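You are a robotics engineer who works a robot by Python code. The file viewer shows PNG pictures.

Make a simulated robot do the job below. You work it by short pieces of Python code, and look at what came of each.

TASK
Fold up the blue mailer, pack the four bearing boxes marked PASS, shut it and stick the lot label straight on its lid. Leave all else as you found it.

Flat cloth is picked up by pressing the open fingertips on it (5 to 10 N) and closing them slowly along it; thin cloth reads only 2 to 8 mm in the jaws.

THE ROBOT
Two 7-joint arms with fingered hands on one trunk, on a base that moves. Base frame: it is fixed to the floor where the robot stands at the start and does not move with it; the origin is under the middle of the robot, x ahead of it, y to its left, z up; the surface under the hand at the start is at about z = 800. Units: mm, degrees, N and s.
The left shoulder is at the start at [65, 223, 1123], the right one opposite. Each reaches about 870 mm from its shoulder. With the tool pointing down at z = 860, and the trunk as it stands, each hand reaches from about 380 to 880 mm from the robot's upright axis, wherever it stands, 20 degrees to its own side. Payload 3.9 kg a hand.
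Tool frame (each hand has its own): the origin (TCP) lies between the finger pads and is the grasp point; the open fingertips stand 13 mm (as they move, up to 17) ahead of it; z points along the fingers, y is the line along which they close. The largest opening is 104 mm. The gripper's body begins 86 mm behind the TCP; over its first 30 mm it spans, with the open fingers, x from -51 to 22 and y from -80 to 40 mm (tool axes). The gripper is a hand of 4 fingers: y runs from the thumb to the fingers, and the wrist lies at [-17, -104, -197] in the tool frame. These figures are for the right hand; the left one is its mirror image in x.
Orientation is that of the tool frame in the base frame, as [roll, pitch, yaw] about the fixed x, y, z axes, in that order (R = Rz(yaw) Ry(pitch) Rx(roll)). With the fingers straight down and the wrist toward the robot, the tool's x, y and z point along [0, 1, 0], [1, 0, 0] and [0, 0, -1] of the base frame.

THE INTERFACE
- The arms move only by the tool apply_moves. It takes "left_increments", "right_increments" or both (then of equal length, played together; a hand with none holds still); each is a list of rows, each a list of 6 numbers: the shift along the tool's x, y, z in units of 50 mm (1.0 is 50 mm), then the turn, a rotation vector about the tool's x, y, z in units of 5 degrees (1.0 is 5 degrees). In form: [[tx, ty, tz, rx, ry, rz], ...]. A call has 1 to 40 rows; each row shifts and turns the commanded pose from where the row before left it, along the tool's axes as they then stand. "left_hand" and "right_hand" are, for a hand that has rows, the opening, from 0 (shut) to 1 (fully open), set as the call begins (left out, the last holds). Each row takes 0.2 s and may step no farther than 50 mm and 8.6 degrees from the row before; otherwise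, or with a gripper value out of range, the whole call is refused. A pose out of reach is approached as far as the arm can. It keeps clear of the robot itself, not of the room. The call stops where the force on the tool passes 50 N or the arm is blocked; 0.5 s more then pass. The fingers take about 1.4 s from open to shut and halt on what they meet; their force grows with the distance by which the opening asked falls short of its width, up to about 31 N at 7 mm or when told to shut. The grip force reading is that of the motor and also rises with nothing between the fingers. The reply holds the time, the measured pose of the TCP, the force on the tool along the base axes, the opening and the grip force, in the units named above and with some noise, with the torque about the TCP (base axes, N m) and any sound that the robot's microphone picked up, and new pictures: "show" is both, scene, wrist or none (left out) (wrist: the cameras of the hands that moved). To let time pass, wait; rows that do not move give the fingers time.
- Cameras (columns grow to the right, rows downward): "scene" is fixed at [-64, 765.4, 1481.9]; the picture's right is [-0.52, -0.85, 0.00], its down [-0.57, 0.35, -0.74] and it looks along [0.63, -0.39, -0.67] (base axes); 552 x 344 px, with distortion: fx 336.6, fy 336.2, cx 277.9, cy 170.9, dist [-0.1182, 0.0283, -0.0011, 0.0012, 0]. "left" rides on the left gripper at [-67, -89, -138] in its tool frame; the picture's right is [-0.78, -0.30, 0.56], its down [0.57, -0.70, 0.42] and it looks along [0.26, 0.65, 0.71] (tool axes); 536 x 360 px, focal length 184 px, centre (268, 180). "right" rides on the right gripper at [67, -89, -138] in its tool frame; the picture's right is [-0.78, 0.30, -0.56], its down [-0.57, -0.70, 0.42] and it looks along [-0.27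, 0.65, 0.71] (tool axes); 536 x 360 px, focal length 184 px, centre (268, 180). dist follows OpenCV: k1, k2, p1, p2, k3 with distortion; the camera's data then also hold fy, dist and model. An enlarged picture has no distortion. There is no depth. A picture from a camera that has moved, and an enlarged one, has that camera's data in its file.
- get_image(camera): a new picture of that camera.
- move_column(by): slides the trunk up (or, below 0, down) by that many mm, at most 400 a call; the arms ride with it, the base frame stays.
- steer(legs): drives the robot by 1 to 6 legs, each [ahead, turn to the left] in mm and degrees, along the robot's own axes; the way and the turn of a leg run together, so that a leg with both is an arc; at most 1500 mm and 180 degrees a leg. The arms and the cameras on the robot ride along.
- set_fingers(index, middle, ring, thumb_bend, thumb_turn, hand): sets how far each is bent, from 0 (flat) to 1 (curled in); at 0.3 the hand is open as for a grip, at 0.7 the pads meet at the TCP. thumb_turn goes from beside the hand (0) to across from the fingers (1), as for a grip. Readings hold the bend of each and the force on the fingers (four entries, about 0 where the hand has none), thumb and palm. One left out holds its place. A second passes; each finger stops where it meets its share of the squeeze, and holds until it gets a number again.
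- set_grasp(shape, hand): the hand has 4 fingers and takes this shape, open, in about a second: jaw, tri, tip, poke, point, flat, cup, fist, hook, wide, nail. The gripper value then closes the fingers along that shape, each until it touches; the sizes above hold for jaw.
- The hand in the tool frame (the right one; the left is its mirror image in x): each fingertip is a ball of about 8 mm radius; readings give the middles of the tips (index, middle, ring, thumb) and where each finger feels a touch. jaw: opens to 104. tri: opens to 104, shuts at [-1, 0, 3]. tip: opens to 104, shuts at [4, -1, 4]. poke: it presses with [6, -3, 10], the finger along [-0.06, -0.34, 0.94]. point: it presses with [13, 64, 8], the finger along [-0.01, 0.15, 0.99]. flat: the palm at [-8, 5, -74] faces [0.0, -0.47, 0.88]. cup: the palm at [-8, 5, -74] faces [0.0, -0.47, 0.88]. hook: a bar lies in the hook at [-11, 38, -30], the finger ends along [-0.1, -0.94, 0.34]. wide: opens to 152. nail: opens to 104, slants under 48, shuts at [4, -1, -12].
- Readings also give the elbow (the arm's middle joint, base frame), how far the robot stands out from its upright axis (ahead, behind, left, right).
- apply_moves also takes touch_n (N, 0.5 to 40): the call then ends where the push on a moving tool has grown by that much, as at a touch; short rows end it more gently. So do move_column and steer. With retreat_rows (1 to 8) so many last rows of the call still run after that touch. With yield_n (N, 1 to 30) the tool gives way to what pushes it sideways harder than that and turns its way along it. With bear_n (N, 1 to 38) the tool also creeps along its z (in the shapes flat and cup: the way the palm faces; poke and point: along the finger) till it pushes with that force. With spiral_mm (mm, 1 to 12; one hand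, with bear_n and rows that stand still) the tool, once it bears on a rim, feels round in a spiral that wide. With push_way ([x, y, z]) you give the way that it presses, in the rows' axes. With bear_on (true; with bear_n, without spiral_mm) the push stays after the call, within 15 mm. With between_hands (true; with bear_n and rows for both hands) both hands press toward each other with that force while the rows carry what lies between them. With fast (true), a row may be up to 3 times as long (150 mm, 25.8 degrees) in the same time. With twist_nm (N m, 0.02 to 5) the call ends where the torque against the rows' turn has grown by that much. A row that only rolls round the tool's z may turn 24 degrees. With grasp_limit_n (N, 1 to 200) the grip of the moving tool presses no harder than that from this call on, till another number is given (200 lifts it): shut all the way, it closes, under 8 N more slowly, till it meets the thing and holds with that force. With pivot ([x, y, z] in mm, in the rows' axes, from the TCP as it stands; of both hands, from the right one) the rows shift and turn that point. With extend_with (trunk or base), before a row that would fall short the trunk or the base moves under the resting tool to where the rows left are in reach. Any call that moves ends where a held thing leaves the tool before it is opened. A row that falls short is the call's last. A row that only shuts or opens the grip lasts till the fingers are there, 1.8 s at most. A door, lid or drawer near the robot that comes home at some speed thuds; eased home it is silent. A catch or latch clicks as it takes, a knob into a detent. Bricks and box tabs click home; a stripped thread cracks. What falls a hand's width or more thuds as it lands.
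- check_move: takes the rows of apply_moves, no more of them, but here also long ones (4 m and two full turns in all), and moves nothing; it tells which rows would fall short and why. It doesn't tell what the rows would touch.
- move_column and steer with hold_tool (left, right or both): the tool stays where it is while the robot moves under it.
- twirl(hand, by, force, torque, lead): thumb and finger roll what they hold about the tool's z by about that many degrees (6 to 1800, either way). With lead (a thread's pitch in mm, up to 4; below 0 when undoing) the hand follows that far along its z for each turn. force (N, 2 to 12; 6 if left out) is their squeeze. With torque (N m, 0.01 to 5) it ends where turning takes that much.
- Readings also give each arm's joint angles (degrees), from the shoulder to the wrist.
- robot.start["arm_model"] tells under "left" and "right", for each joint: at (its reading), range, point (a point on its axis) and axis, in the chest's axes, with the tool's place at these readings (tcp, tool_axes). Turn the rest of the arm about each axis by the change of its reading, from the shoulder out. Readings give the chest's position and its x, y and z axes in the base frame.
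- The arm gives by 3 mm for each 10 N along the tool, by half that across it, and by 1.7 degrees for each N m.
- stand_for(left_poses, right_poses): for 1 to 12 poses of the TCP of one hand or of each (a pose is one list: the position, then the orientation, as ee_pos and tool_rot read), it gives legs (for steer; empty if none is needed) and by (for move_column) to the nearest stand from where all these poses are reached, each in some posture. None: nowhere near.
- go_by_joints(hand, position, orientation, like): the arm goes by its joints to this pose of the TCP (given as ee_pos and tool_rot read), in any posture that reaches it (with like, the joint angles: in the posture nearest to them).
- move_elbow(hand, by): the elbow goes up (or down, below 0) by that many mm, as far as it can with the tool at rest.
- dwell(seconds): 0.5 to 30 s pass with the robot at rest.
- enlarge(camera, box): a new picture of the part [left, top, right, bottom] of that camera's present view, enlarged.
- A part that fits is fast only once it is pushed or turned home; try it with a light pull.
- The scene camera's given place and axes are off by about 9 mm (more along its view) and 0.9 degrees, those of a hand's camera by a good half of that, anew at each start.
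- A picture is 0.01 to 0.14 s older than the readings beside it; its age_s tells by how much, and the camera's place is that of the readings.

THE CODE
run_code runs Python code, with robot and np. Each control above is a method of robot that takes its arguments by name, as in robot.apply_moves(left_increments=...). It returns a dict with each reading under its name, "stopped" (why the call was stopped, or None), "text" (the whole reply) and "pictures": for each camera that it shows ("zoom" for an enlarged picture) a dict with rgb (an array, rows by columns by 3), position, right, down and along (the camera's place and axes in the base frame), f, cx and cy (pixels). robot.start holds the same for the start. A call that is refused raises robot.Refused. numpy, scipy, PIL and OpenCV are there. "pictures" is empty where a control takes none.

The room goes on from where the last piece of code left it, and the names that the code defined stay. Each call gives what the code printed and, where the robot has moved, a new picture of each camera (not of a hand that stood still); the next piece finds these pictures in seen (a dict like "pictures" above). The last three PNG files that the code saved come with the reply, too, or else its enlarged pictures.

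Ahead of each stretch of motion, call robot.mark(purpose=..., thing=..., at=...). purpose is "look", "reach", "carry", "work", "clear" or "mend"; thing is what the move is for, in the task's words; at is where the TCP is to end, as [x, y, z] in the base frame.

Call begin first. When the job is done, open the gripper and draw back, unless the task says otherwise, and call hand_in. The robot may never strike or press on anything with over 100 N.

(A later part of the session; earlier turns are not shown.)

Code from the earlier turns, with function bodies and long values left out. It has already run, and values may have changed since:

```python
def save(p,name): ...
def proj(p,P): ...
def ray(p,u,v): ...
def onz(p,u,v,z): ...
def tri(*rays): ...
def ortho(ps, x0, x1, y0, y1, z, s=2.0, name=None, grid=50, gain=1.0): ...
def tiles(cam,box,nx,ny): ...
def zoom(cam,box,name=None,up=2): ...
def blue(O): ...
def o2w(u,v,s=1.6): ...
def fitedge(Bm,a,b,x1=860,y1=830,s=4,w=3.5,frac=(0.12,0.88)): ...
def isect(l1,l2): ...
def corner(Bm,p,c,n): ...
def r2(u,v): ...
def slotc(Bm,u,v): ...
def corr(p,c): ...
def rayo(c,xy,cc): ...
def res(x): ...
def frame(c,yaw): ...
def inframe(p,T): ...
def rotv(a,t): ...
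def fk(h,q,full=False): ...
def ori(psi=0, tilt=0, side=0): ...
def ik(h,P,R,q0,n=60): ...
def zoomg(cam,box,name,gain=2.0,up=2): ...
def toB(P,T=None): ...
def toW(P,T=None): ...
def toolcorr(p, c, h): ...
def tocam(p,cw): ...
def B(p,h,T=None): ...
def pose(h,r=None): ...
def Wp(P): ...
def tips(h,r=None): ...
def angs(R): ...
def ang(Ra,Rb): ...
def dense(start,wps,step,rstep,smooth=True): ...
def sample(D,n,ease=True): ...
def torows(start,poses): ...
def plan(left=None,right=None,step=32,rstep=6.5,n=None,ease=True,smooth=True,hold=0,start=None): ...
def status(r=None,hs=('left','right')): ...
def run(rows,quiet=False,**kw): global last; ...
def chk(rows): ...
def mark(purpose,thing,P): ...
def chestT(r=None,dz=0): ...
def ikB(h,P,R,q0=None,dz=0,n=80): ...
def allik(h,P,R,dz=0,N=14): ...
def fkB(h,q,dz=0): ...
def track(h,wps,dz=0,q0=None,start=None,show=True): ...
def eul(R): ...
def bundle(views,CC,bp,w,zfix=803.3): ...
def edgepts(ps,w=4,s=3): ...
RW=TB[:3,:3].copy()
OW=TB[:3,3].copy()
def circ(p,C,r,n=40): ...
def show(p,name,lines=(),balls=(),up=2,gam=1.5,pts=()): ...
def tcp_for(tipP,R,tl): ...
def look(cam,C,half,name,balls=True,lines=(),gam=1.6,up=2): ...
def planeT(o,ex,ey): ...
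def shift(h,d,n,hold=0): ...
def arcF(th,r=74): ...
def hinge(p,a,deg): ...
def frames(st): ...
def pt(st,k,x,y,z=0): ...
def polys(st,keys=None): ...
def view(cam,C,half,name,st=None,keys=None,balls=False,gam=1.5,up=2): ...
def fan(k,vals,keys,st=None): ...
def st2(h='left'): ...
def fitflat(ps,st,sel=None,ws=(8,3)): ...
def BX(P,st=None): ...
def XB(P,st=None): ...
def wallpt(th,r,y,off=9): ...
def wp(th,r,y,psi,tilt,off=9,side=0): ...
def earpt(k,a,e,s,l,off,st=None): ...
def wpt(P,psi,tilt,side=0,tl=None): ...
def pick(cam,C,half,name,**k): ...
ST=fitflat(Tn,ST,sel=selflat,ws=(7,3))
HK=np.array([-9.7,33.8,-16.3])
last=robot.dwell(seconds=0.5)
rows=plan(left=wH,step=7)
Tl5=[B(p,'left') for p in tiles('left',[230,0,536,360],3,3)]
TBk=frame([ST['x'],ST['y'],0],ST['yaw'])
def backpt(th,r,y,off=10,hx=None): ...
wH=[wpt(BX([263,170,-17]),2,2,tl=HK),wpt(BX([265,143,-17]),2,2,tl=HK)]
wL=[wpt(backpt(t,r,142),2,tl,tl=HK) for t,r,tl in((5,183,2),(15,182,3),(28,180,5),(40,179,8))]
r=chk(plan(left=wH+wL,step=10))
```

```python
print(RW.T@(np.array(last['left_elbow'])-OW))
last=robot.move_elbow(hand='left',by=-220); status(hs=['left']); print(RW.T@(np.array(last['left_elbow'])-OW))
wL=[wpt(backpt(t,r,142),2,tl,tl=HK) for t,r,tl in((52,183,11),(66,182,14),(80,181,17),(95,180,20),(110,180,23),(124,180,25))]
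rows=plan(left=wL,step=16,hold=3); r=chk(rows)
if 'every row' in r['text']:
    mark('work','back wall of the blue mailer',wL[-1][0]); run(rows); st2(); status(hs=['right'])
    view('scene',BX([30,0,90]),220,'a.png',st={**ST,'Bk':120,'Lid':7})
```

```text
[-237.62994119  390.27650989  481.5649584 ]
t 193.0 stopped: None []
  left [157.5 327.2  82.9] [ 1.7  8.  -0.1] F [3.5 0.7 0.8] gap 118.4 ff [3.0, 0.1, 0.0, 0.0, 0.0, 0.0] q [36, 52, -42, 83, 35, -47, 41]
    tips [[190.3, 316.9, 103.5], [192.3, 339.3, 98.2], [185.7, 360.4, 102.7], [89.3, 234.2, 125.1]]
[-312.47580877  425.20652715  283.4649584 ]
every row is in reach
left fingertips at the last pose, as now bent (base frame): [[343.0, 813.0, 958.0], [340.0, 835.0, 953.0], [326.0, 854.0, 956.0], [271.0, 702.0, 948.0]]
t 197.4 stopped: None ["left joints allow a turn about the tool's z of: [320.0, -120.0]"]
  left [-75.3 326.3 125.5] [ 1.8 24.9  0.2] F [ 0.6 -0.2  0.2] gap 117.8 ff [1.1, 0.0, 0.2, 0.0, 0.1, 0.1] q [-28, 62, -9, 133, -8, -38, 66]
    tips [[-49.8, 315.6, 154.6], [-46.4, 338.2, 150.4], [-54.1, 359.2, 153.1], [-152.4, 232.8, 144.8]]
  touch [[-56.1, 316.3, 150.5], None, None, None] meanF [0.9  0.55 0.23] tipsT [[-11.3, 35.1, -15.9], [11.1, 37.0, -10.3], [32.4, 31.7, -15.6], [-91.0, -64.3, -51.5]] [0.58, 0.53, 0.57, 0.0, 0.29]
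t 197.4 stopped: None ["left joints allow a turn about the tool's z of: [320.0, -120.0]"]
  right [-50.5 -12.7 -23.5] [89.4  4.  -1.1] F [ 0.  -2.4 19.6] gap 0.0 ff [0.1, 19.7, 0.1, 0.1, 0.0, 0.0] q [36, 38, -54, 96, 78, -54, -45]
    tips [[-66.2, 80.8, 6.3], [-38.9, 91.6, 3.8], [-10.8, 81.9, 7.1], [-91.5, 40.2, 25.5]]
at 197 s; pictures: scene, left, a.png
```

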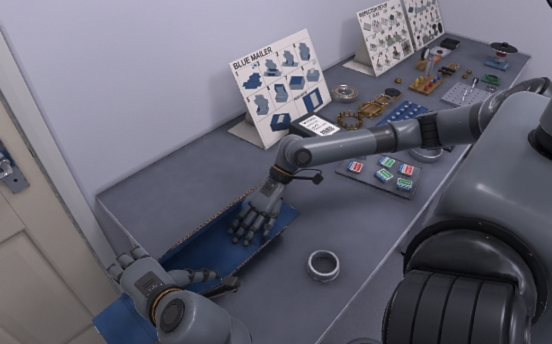

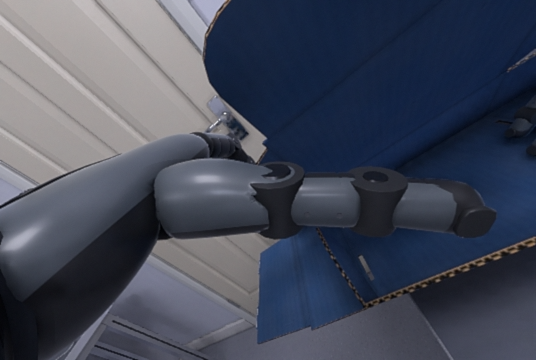

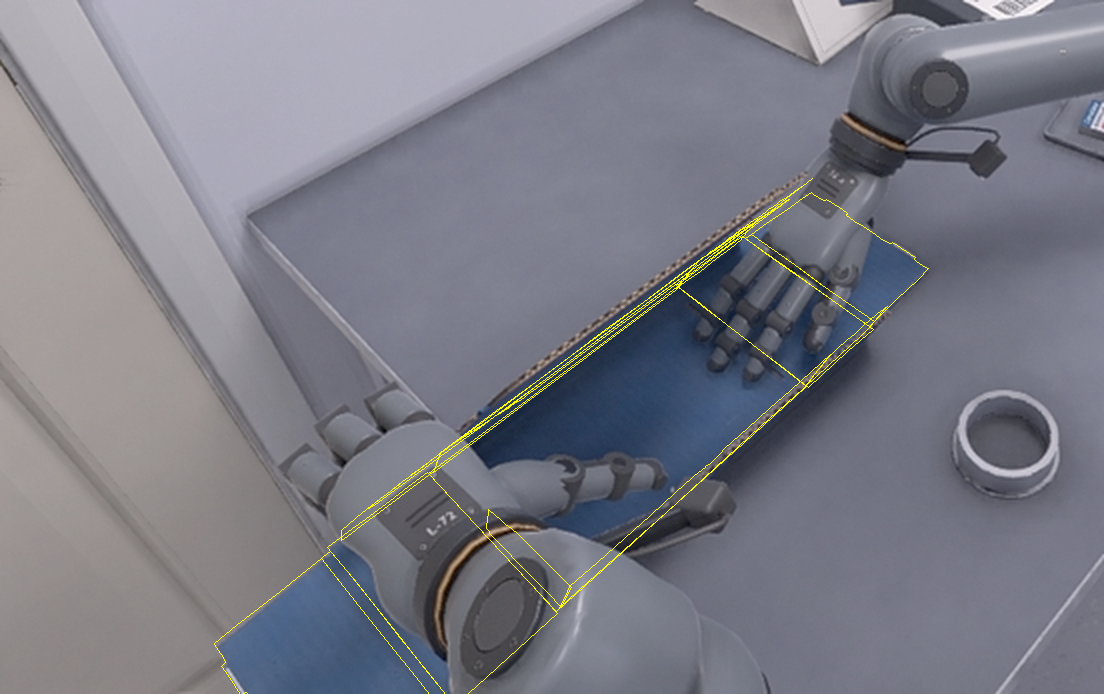

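```python
wL=[wpt(backpt(t,r,142),2,tl,tl=HK) for t,r,tl in((133,180,26),(141,180,27))]
rows=plan(left=wL,step=8,hold=3); r=chk(rows)
if 'every row' in r['text']:
    mark('work','back wall of the blue mailer',wL[-1][0]); run(rows,touch_n=2.5); st2(); status(hs=['right'])
    view('scene',BX([0,0,90]),220,'a.png',st={**ST,'Bk':135,'Lid':7}); view('right',BX([30,-120,60]),120,'b.png',st={**ST,'Bk':135,'Lid':7})
```

```text
every row is in reach
left fingertips at the last pose, as now bent (base frame): [[306.0, 802.0, 922.0], [302.0, 824.0, 918.0], [289.0, 842.0, 920.0], [234.0, 691.0, 909.0]]
t 200.7 stopped: None ["left joints allow a turn about the tool's z of: [300.0, -100.0]"]
  left [-112.5  327.7   88.3] [ 2.  27.   0.2] F [-0.1 -0.2  1. ] gap 117.9 ff [1.0, 0.1, 0.1, 0.0, 0.1, 0.1] q [-37, 51, -9, 131, -21, -29, 65]
    tips [[-88.1, 317.1, 118.3], [-84.6, 339.7, 114.3], [-92.4, 360.7, 116.7], [-190.0, 233.9, 104.6]]
  touch [[-89.3, 315.3, 108.9], None, None, None] meanF [ 0.79 -0.33  0.64] tipsT [[-11.3, 35.1, -15.9], [11.1, 37.0, -10.3], [32.4, 31.7, -15.6], [-91.0, -64.3, -51.5]] [0.58, 0.53, 0.57, 0.0, 0.29]
t 200.7 stopped: None ["left joints allow a turn about the tool's z of: [300.0, -100.0]"]
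  right [-50.5 -12.1 -23.4] [89.4  3.8 -1.3] F [-0.8 -1.5 19.7] gap 0.0 ff [0.0, 19.6, 0.0, 0.1, 0.1, 0.0] q [36, 38, -54, 96, 77, -54, -45]
    tips [[-66.3, 81.5, 6.0], [-38.7, 91.4, 2.8], [-10.9, 82.7, 7.0], [-91.7, 41.0, 25.2]]
at 201 s; pictures: scene, left, a.png, b.png
```

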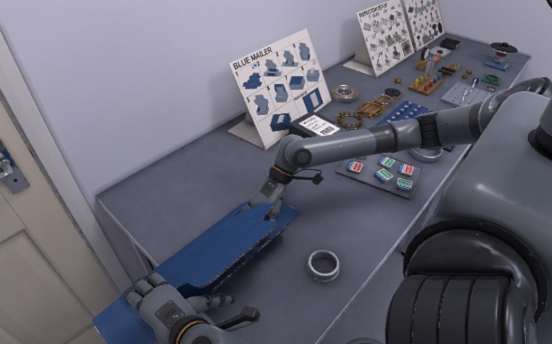

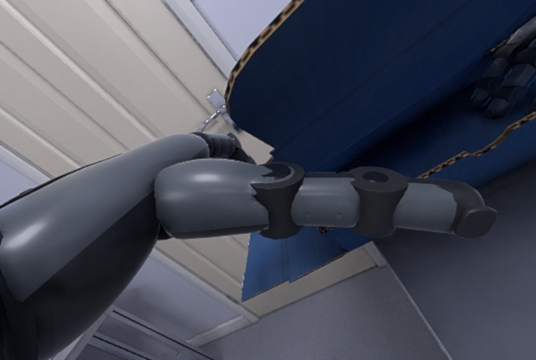

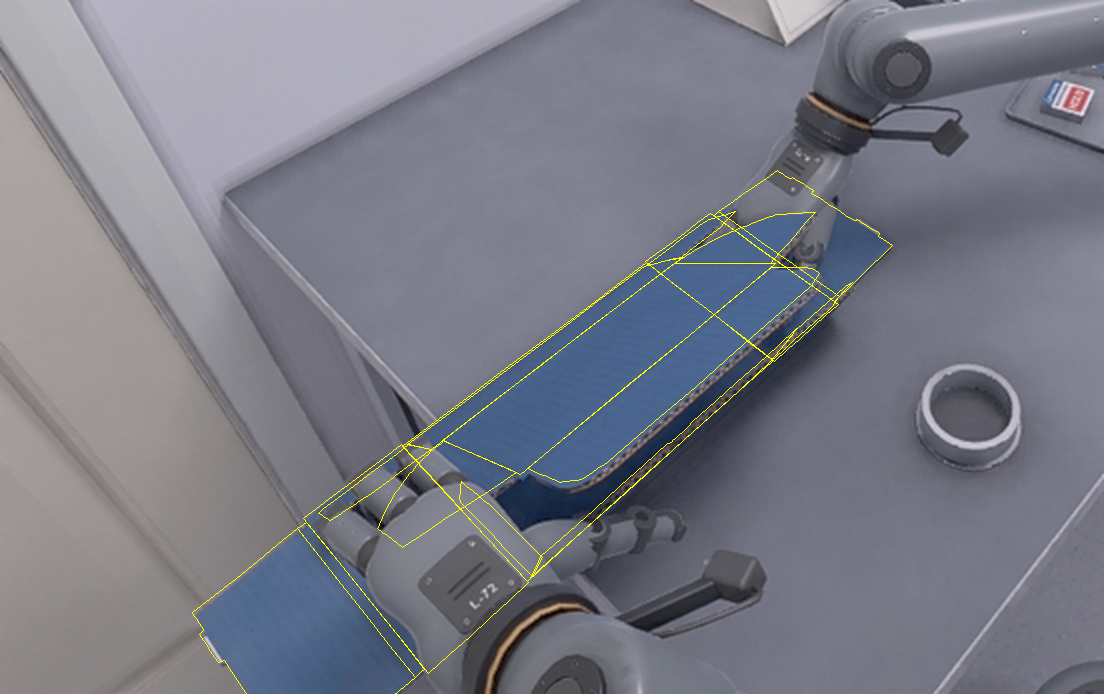

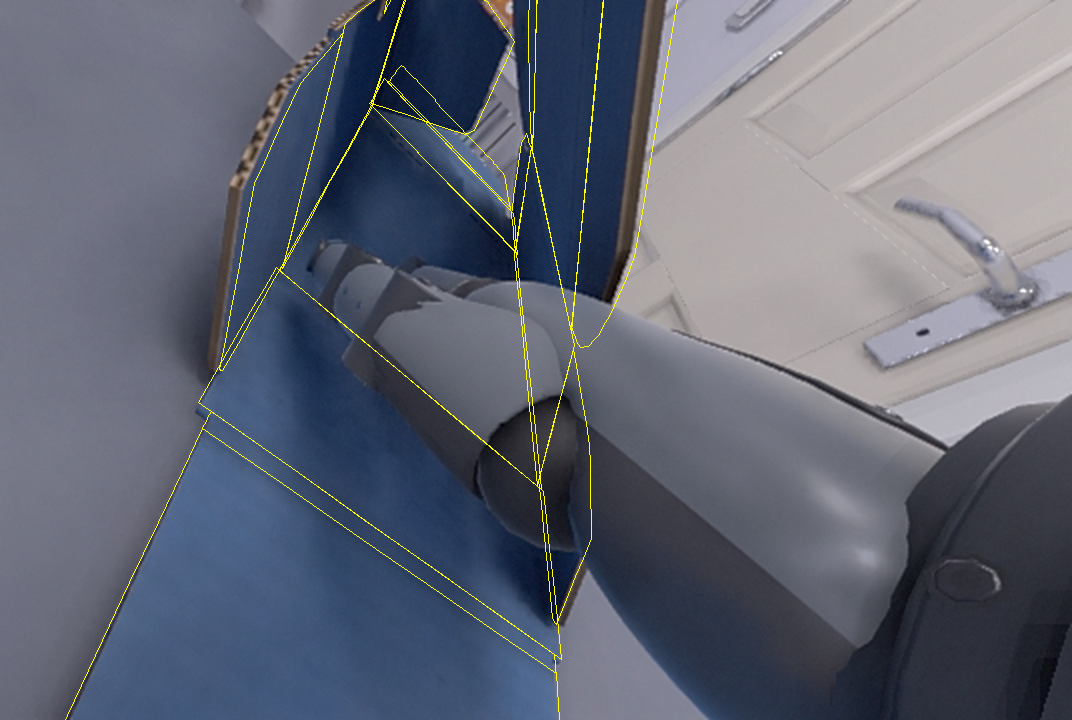

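```python
wL=[wpt(backpt(t,r,y),2,tl,tl=HK) for t,r,y,tl in((125,180,142,24),(105,181,144,19),(88,182,148,14),(74,184,156,10),(62,186,176,7))]+[wpt(BX([160,200,150]),0,2,tl=HK)]
rows=plan(left=wL,step=20,hold=2); r=chk(rows)
if 'every row' in r['text']:
    mark('clear','back wall of the blue mailer',wL[-1][0]); run(rows); st2()
    look('scene',BX([100,-20,90]),180,'a.png',balls=False,lines=polys({**ST,'Bk':62,'Lid':0})); view('right',BX([60,0,60]),140,'b.png',st={**ST,'Bk':62,'Lid':0})
```

```text
every row is in reach
left fingertips at the last pose, as now bent (base frame): [[495.0, 924.0, 953.0], [490.0, 946.0, 947.0], [478.0, 965.0, 952.0], [423.0, 817.0, 986.0]]
t 204.6 stopped: None ["left joints allow a turn about the tool's z of: [90.0, -140.0]"]
  left [ 94.4 385.7 132.9] [ 0.1  2.  -0.1] F [-0.2  0.3 -0.1] gap 117.3 ff [0.0, 0.1, 0.1, 0.0, 0.0, 0.0] q [30, 68, -34, 96, 53, -53, 34]
    tips [[127.5, 375.6, 150.1], [131.0, 396.9, 144.4], [125.5, 418.2, 149.5], [28.5, 294.7, 182.2]]
  touch None meanF [ 0.19 -0.25 -0.07] tipsT [[-10.2, 33.6, -16.1], [11.1, 37.0, -10.3], [32.4, 31.7, -15.6], [-91.0, -64.3, -51.5]] [0.59, 0.53, 0.57, 0.0, 0.29]
at 205 s; pictures: scene, left, a.png, b.png
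```

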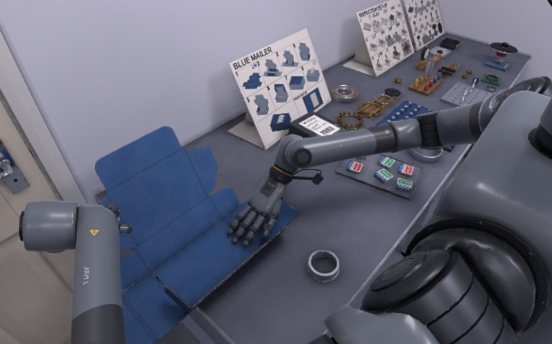

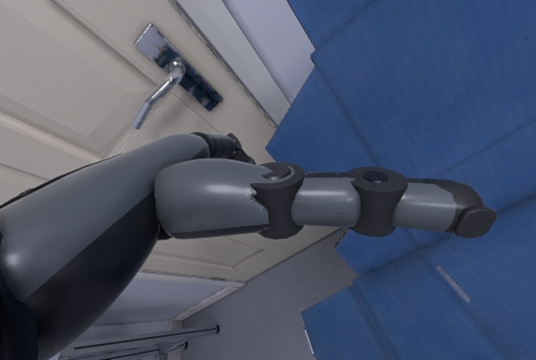

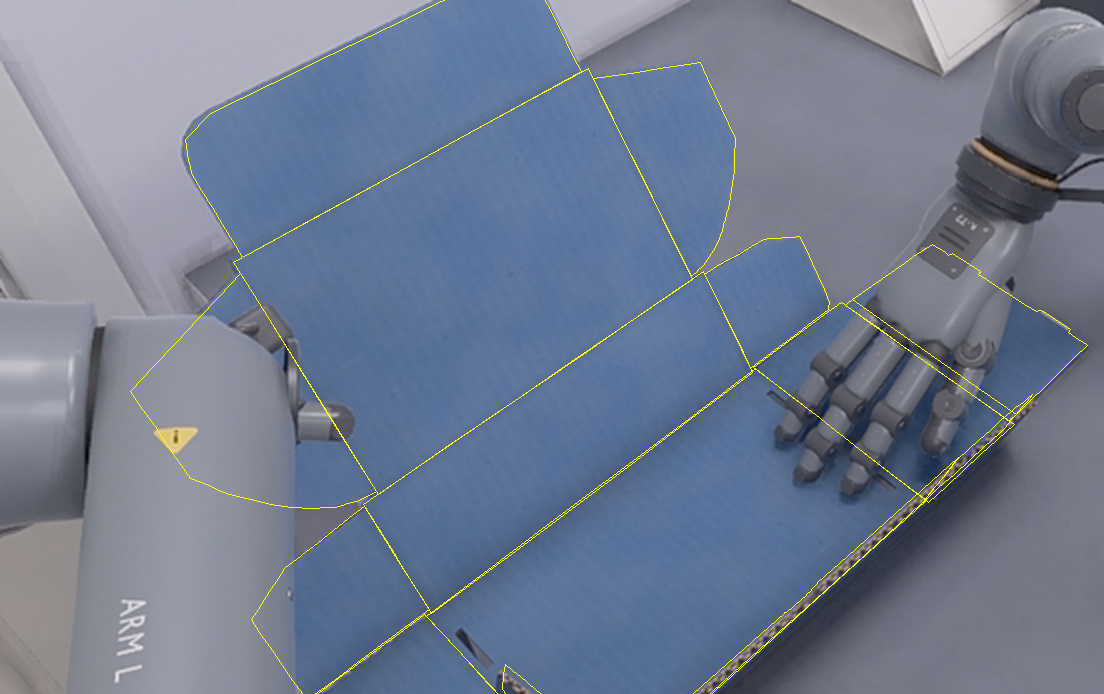

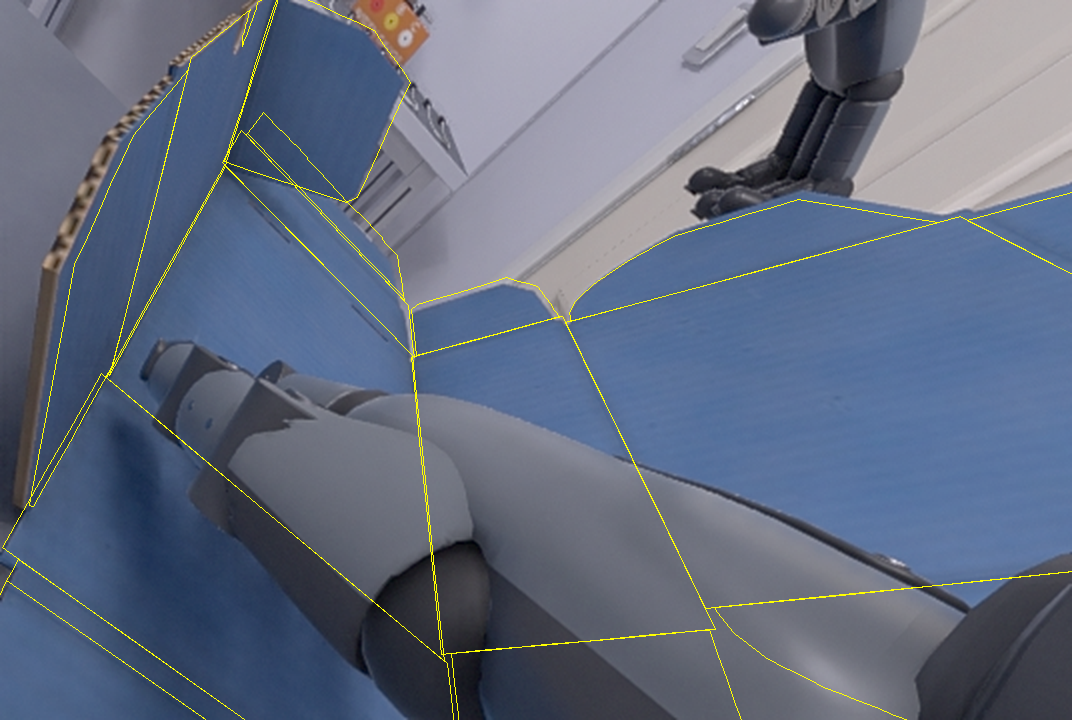

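```python
ST.update(Bk=61.5,Lid=1.5)
mark('reach','back left ear of the blue mailer',BX([58,188,45]))
last=robot.set_grasp(shape='point',hand='left'); last=robot.dwell(seconds=0.5); st2()
PI=np.array(last['left_fingertips'][0])
w0=[wpt(BX([135,196,90]),-5,-4,tl=PI),wpt(BX([122,180,42]),-8,-6,tl=PI)]
seq=[(76,4,48,63,9),(86,20,48,60,9),(85,40,48,57,9),(77,60,48,54,9),(69,80,48,52,9),(62,100,48,51,9),(58,120,48,50,9),(57,135,48,50,9)]
wE=[wpt(earpt('eBL',a,e,s,l,o),-8,-6,tl=PI) for a,e,s,l,o in seq]
for a,e,s,l,o in seq: print(a,e,np.round(XB(earpt('eBL',a,e,s,l,o))))
r=chk(plan(left=w0+wE,step=14))
if 'every row' in r['text']:
    run(plan(left=w0,step=18)); st2()
    view('left',BX([100,160,50]),60,'a.png',balls=True); view('right',BX([100,160,50]),80,'b.png',balls=True)
```

```text
touch None meanF [-0.26  0.42  0.24] tipsT [[-12.8, 62.9, -0.4], [10.8, -6.5, -56.3], [30.5, -9.9, -60.9], [-17.7, 30.1, -25.9]] [0.29, 1.0, 1.0, 1.0, 0.88]
76 4 [ 90. 176.  45.]
86 20 [ 65. 172.  48.]
85 40 [ 48. 162.  50.]
77 60 [ 43. 148.  56.]
69 80 [ 44. 131.  62.]
62 100 [ 50. 113.  66.]
58 120 [58. 95. 66.]
57 135 [64. 83. 63.]
every row is in reach
left fingertips at the last pose, as now bent (base frame): [[439.0, 785.0, 866.0], [372.0, 798.0, 929.0], [366.0, 816.0, 934.0], [410.0, 775.0, 895.0]]
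t 208.8 stopped: None ["left joints allow a turn about the tool's z of: [90.0, -160.0]"]
  left [ 31.7 376.7  48.2] [-7.8 -5.6  0.2] F [1.  0.4 0.2] gap 0.0 ff [0.0, 0.0, 0.0, 0.1, 0.0, 0.0] q [22, 69, -37, 99, 56, -50, 25]
    tips [[92.0, 355.5, 42.4], [32.2, 387.3, 104.9], [32.0, 407.2, 109.8], [61.5, 354.6, 70.9]]
  touch None meanF None tipsT [[-12.8, 62.9, -0.4], [10.8, -6.5, -56.3], [30.5, -9.9, -60.9], [-17.7, 30.1, -25.9]] [0.29, 1.0, 1.0, 1.0, 0.88]
at 209 s; pictures: scene, left, a.png, b.png
```

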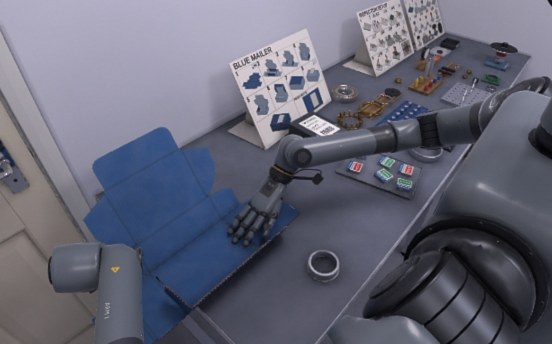

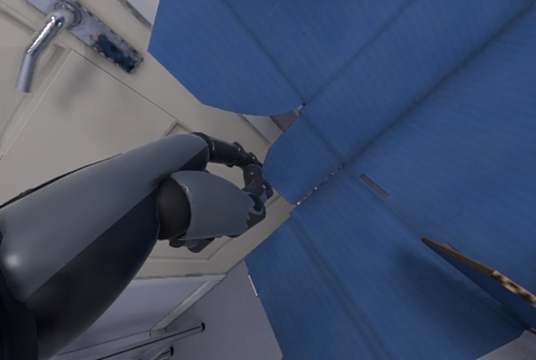

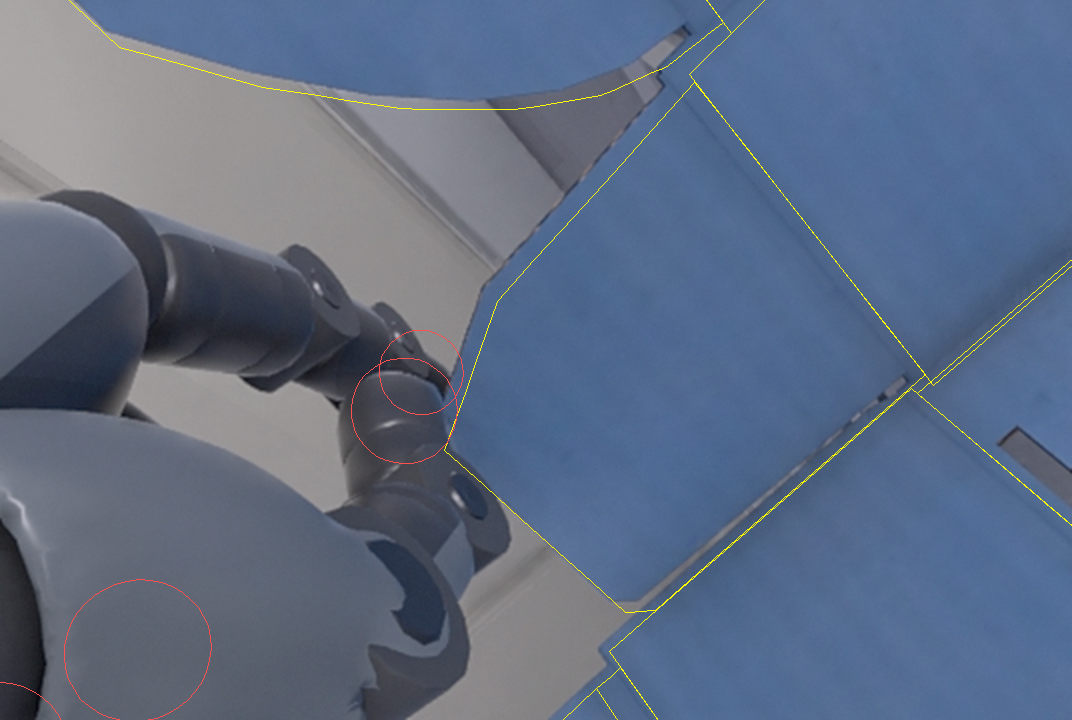

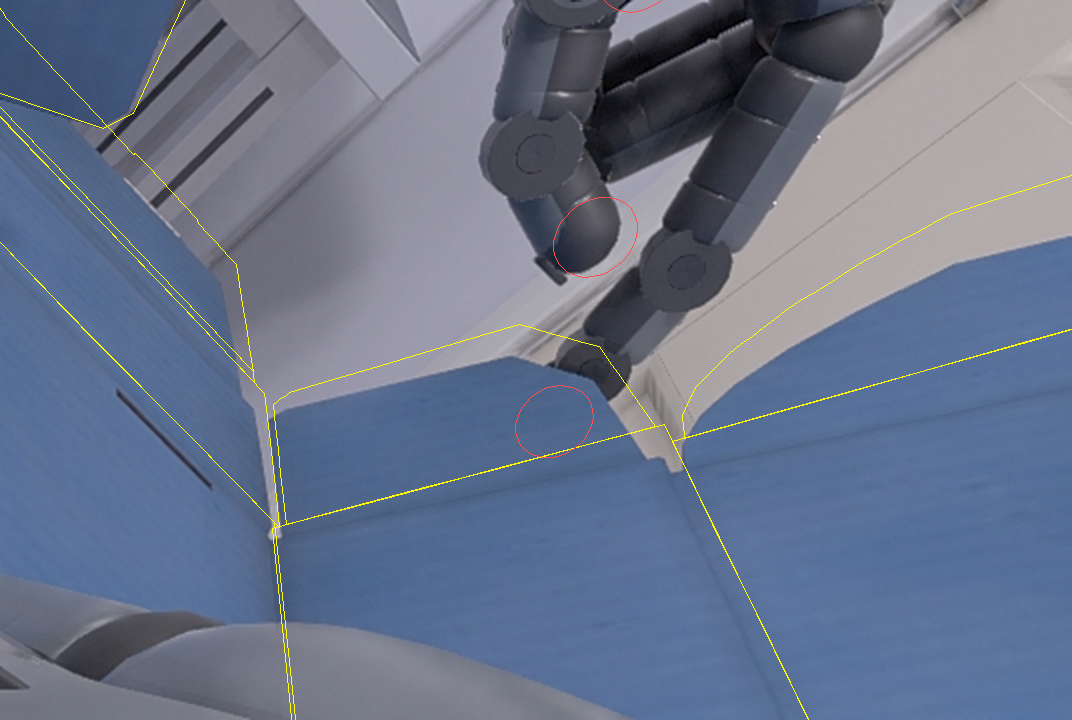

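```python
seq=[(62,0,46,62,11),(73,4,47,61,9),(84,20,48,59,9),(82,40,48,57,9),(74,60,48,54,9),(66,80,48,52,9),(60,100,48,51,9),(57,118,48,50,9),(56,132,48,50,9)]
wE=[wpt(earpt('eBL',a,e,s,l,o),-8,-6,tl=PI) for a,e,s,l,o in seq]
mark('work','back left ear of the blue mailer',wE[-1][0])
run(plan(left=wE,step=9,hold=4)); st2()
view('left',BX([70,100,50]),70,'a.png',st={**ST,'Bk':60,'eBL':135}); view('right',BX([70,100,50]),80,'b.png',st={**ST,'Bk':60,'eBL':135});
```

```text
t 213.6 stopped: None ["left joints allow a turn about the tool's z of: [200.0, -130.0]"]
  left [-28.4 285.7  69.9] [-8.  -6.1 -0.3] F [0.3 0.4 0.4] gap 96.1 ff [0.7, 0.0, 0.1, 0.0, 0.0, 0.0] q [16, 72, -37, 120, 44, -58, 44]
    tips [[30.4, 264.6, 63.5], [-27.3, 296.7, 126.5], [-27.4, 316.7, 131.3], [1.5, 263.7, 92.5]]
  touch [[35.9, 258.5, 57.0], None, None, None] meanF [-0.34  0.86  0.21] tipsT [[-12.6, 61.5, -0.1], [10.8, -6.5, -56.3], [30.5, -9.9, -60.9], [-17.7, 30.1, -25.9]] [0.3, 1.0, 1.0, 1.0, 0.88]
at 214 s; pictures: scene, left, a.png, b.png
```

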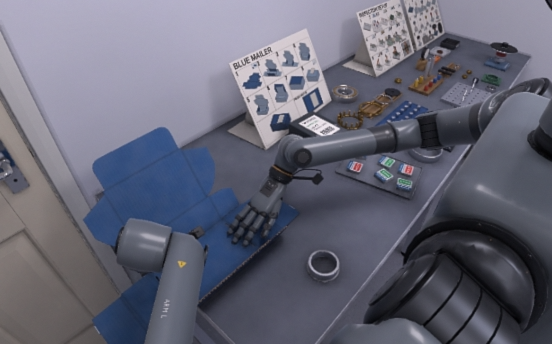

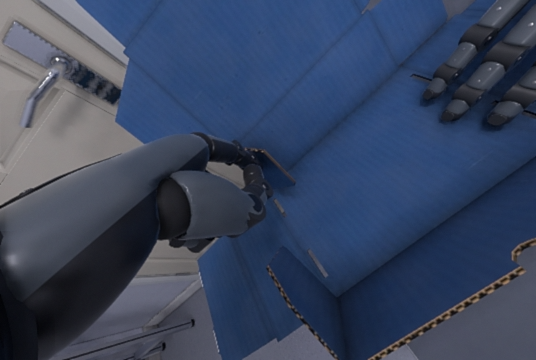

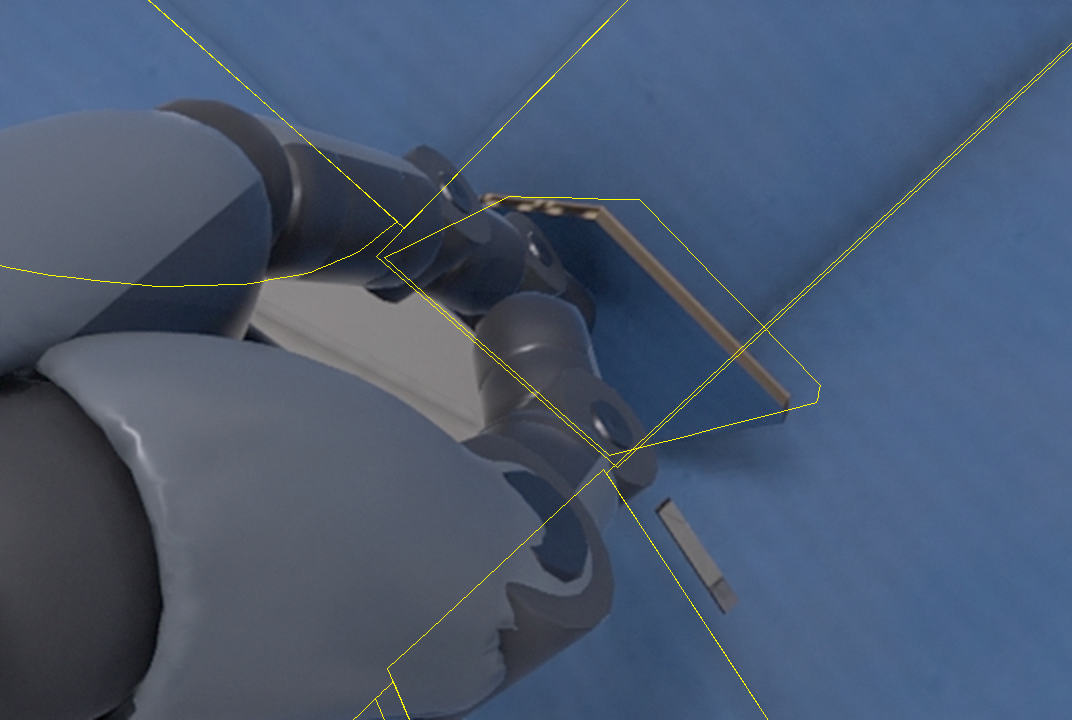

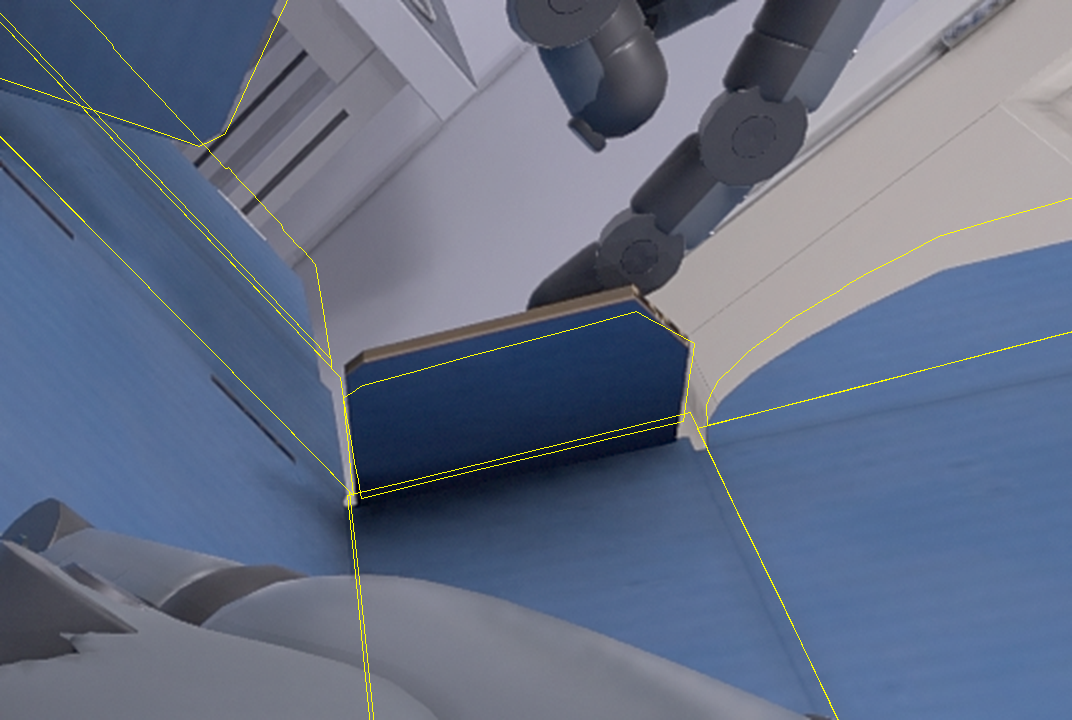

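```python
w=[wpt(earpt('eBL',55,141,48,50,9),-8,-6,tl=PI)]
run(plan(left=w,step=5,hold=4),quiet=True); st2()
w=[wpt(BX([50,105,68]),-10,-5,tl=PI),wpt(BX([30,150,80]),-20,0,tl=PI),wpt(BX([5,225,70]),-45,15,tl=PI)]
mark('clear','back left ear of the blue mailer',w[-1][0]); run(plan(left=w,step=22,hold=1))
look('scene',BX([20,100,50]),110,'a.png',balls=False,lines=polys({**ST,'Bk':57,'eBL':80,'F':66},['F','eFL','Bk','eBL','base']))
look('right',BX([0,100,50]),90,'b.png',balls=False,lines=polys({**ST,'Bk':57,'eBL':80,'F':66},['F','eFL','Bk','eBL','base']));
look('left',BX([0,100,50]),110,'c.png',balls=False,lines=polys({**ST,'Bk':57,'eBL':80,'F':66},['F','eFL','Bk','eBL','base','OL','IL']));
```

```text
touch [[43.5, 249.9, 54.2], None, None, None] meanF [-0.48  0.28  0.43] tipsT [[-12.2, 63.0, 0.2], [10.8, -6.5, -56.3], [30.5, -9.9, -60.9], [-17.7, 30.1, -25.9]] [0.29, 1.0, 1.0, 1.0, 0.88]
t 218.1 stopped: None ["left joints allow a turn about the tool's z of: [140.0, -30.0]"]
  left [-61.4 452.7  52.2] [-45.   14.9   0.2] F [-0.4  0.   0.3] gap 0.2 ff [0.1, 0.1, 0.1, 0.0, 0.0, 0.0] q [-6, 78, -8, 92, 126, -46, -69]
    tips [[-27.0, 401.0, 68.1], [-68.6, 474.9, 104.9], [-57.8, 492.0, 108.6], [-58.2, 424.3, 84.9]]
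at 218 s; pictures: scene, left, a.png, b.png, c.png
```

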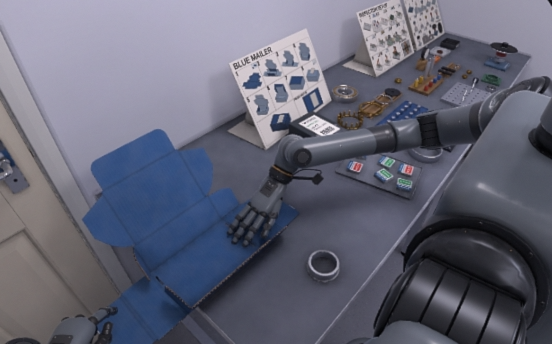

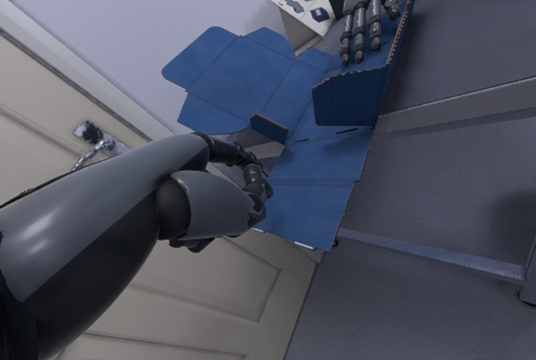

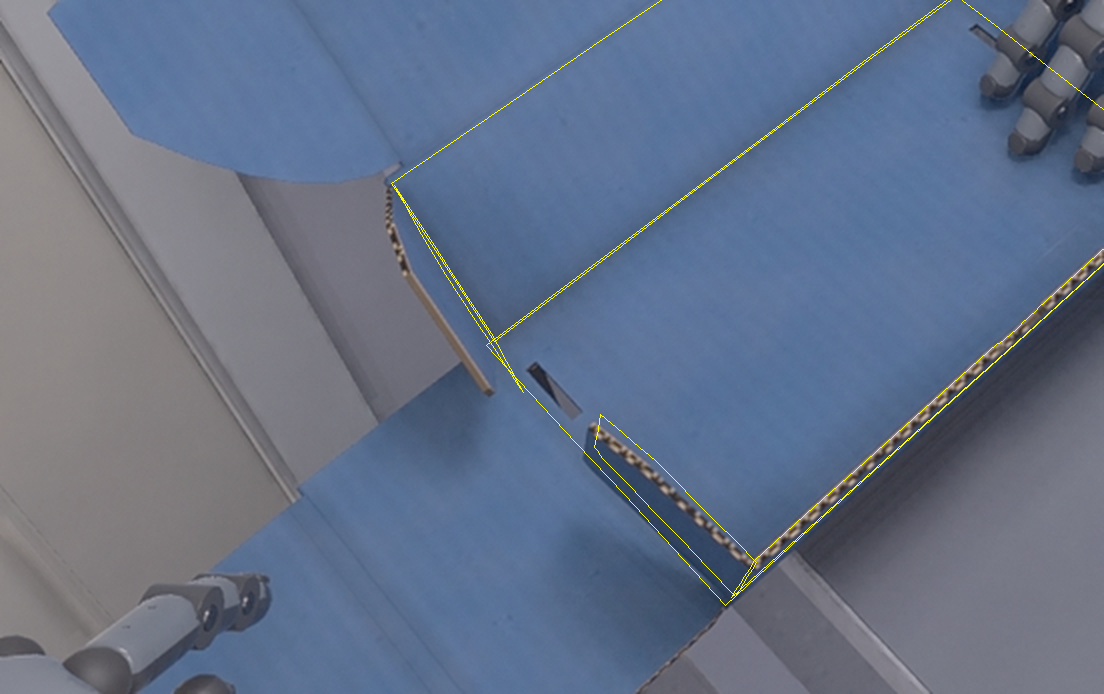

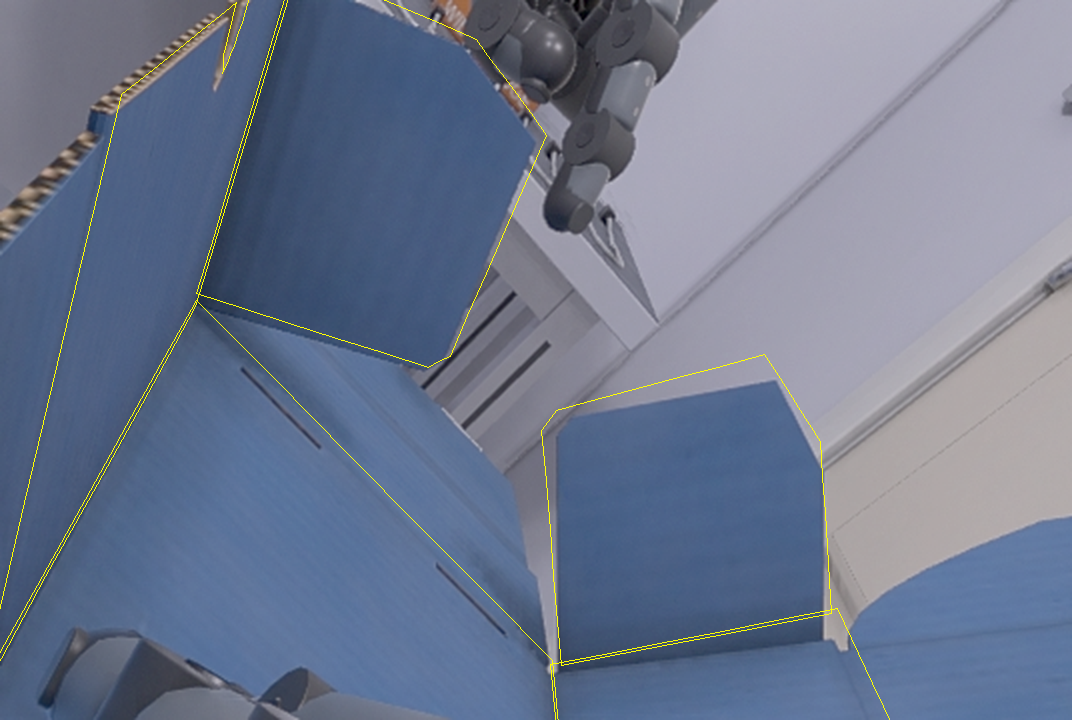

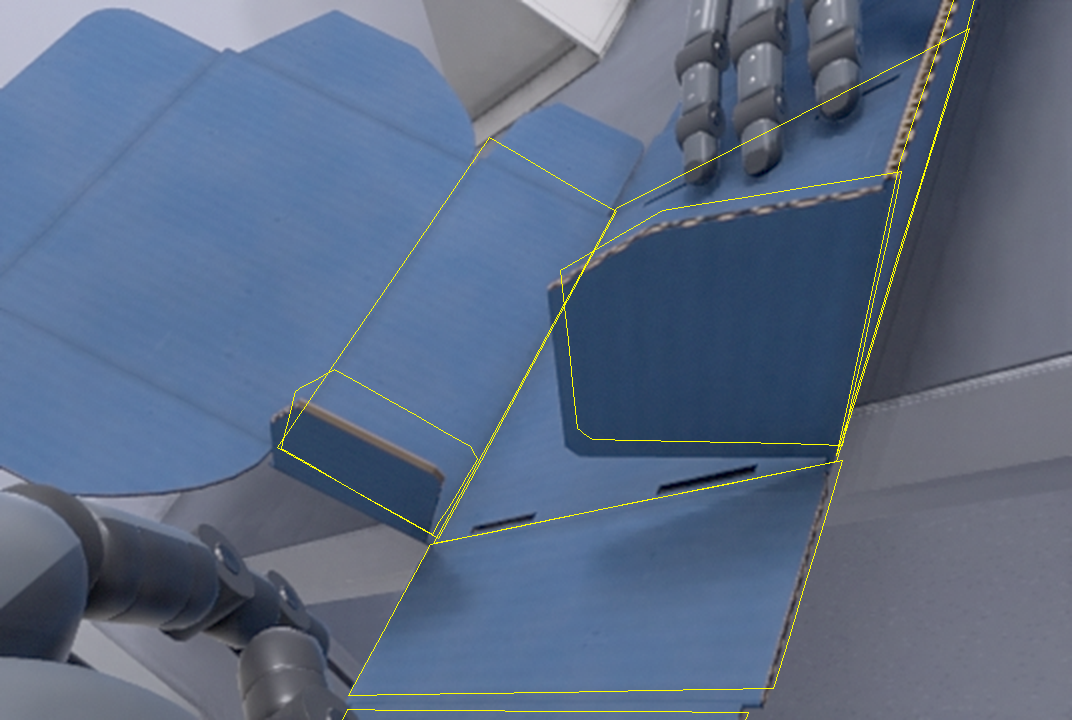

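```python
ST.update(Bk=55,eBL=70,F=66,eFL=81)
def sidept(th,r,x,g=1,off=9):
    t=np.radians(th); return BX([x,g*(115.6+r*np.cos(t)+off*np.sin(t)),-0.75+r*np.sin(t)-off*np.cos(t)])
TH=np.array([-0.9,-29.7,-13.0])
w0=[wpt(BX([-26,283,25]),-52,28),wpt(BX([-28,285,-2]),-54,30),wpt(BX([-24,278,-17]),-55,30),wpt(BX([-10,255,-16]),-55,30)]
w1=[wpt(sidept(t,140,-10),ps,tl) for t,ps,tl in((3,-55,30),(18,-56,29),(35,-58,27),(50,-60,25))]
w2=[wpt(sidept(t,140,-10),ps,tl) for t,ps,tl in((68,-62,22),(86,-64,18),(104,-66,15))]
r=chk(plan(left=w0+w1+w2,step=16))
if 'every row' in r['text']:
    mark('reach','left side wall of the blue mailer',w0[-1][0])
    last=robot.set_grasp(shape='nail',hand='left')
    run(plan(left=w0,step=12),left_hand=0.42); st2()
    mark('work','left side wall of the blue mailer',w1[-1][0]); run(plan(left=w1,step=14,hold=4)); st2()
    view('scene',BX([0,160,50]),130,'a.png',st={**ST,'OL':46,'SL':4,'IL':4})
```

```text
every row is in reach
left fingertips at the last pose, as now bent (base frame): [[420.0, 692.0, 953.0], [383.0, 768.0, 990.0], [394.0, 784.0, 994.0], [391.0, 717.0, 970.0]]
t 221.6 stopped: None ["left joints allow a turn about the tool's z of: [100.0, -60.0]"]
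  left [-22.6 408.4 -10.2] [-55.1  29.9   0. ] F [-2.9  4.1 -0.4] gap 43.0 ff [0.1, 0.0, 0.0, 0.0, 4.6, 0.0] q [10, 55, -10, 65, 128, -65, -93]
    tips [[-19.9, 388.5, 13.5], [-28.0, 435.4, 28.3], [-17.1, 452.4, 32.2], [-41.9, 433.8, -14.7]]
  touch [None, None, None, [-55.4, 447.6, -4.7]] meanF None tipsT [[-9.1, 27.3, -11.7], [11.0, -2.7, -46.0], [29.7, -7.4, -53.2], [-1.3, -29.9, -12.0]] [0.64, 0.93, 0.95, 0.41, 1.0]
t 224.9 stopped: None ["left joints allow a turn about the tool's z of: [130.0, -40.0]"]
  left [-23.8 359.4 101.6] [-59.8  25.1   0. ] F [-0.1  1.5  0.2] gap 43.0 ff [0.0, 0.1, 0.1, 0.0, 0.9, 0.1] q [5, 70, -8, 91, 128, -58, -73]
    tips [[-21.8, 337.7, 123.7], [-25.3, 383.9, 142.1], [-12.9, 399.6, 146.6], [-40.6, 388.6, 100.4]]
  touch [None, None, None, [-41.6, 381.4, 104.8]] meanF [-0.32  0.92 -0.39] tipsT [[-9.1, 27.3, -11.7], [11.0, -2.7, -46.0], [29.7, -7.4, -53.2], [0.2, -31.0, -13.2]] [0.64, 0.93, 0.95, 0.41, 1.0]
at 225 s; pictures: scene, left, a.png
```

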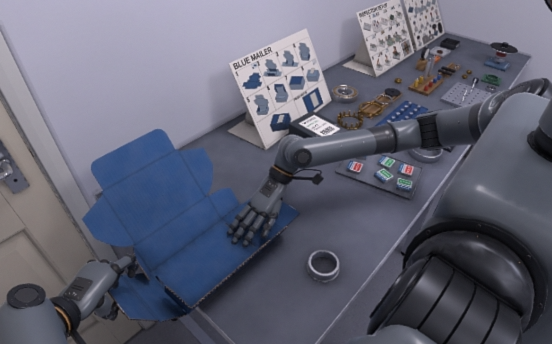

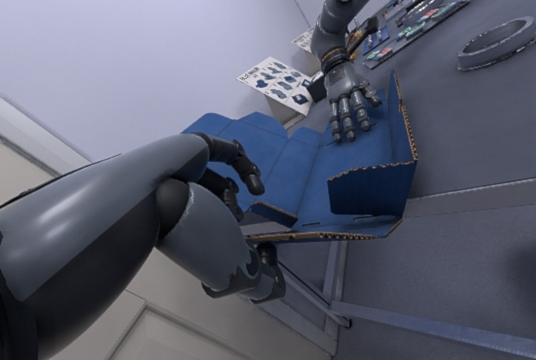

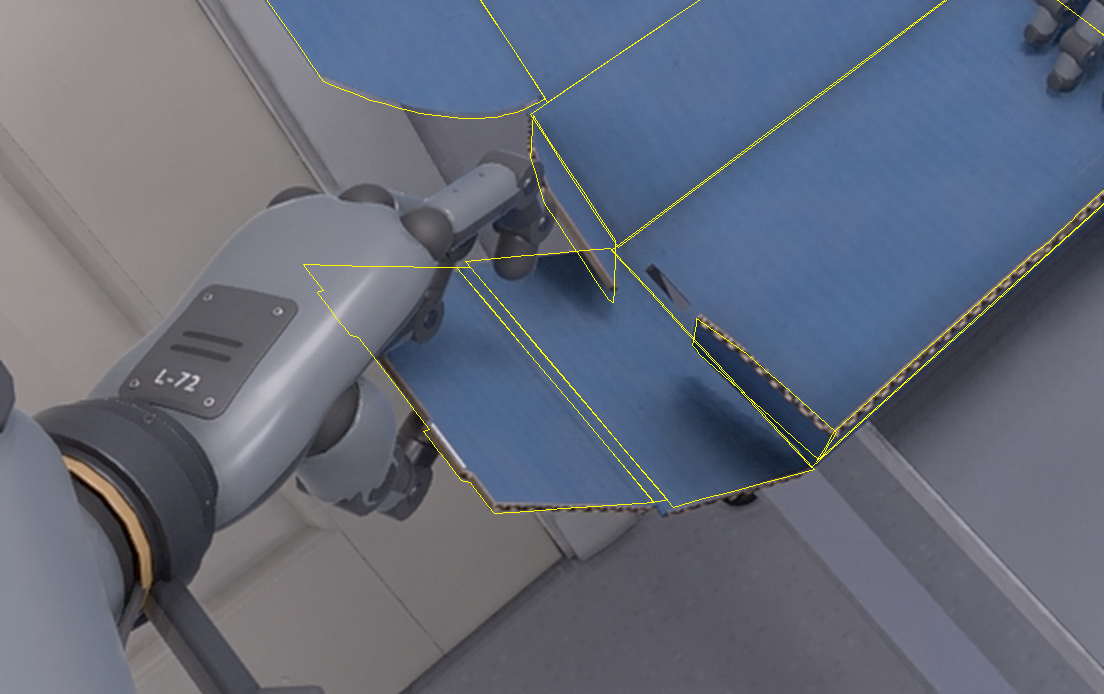

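```python
w2=[wpt(sidept(t,140,-10),ps,tl) for t,ps,tl in((68,-62,22),(88,-64,18),(108,-66,15))]
mark('work','left side wall of the blue mailer',w2[-1][0]); run(plan(left=w2,step=16,hold=4)); st2()
view('scene',BX([0,110,70]),130,'a.png',st={**ST,'OL':98,'SL':10,'IL':8,'eFL':100,'eBL':100})
view('right',BX([0,110,70]),110,'b.png',st={**ST,'OL':98,'SL':10,'IL':8,'eFL':100,'eBL':100},keys=['OL','IL','eFL','eBL','base']);
```

```text
t 227.8 stopped: None ["left joints allow a turn about the tool's z of: [160.0, -20.0]"]
  left [-28.9 229.  130.7] [-66.   15.1  -0.2] F [0.7 1.2 0.3] gap 43.0 ff [0.0, 0.0, 0.0, 0.0, 1.4, 0.0] q [19, 75, -26, 112, 110, -48, -46]
    tips [[-27.6, 204.0, 149.1], [-24.6, 246.9, 174.3], [-10.1, 260.3, 180.0], [-42.3, 258.8, 135.5]]
  touch [None, None, None, [-45.2, 249.5, 128.6]] meanF [0.38 1.62 0.2 ] tipsT [[-9.1, 27.3, -11.7], [11.0, -2.7, -46.0], [29.7, -7.4, -53.2], [-0.2, -30.3, -13.2]] [0.64, 0.93, 0.95, 0.42, 1.0]
at 228 s; pictures: scene, left, a.png, b.png
```

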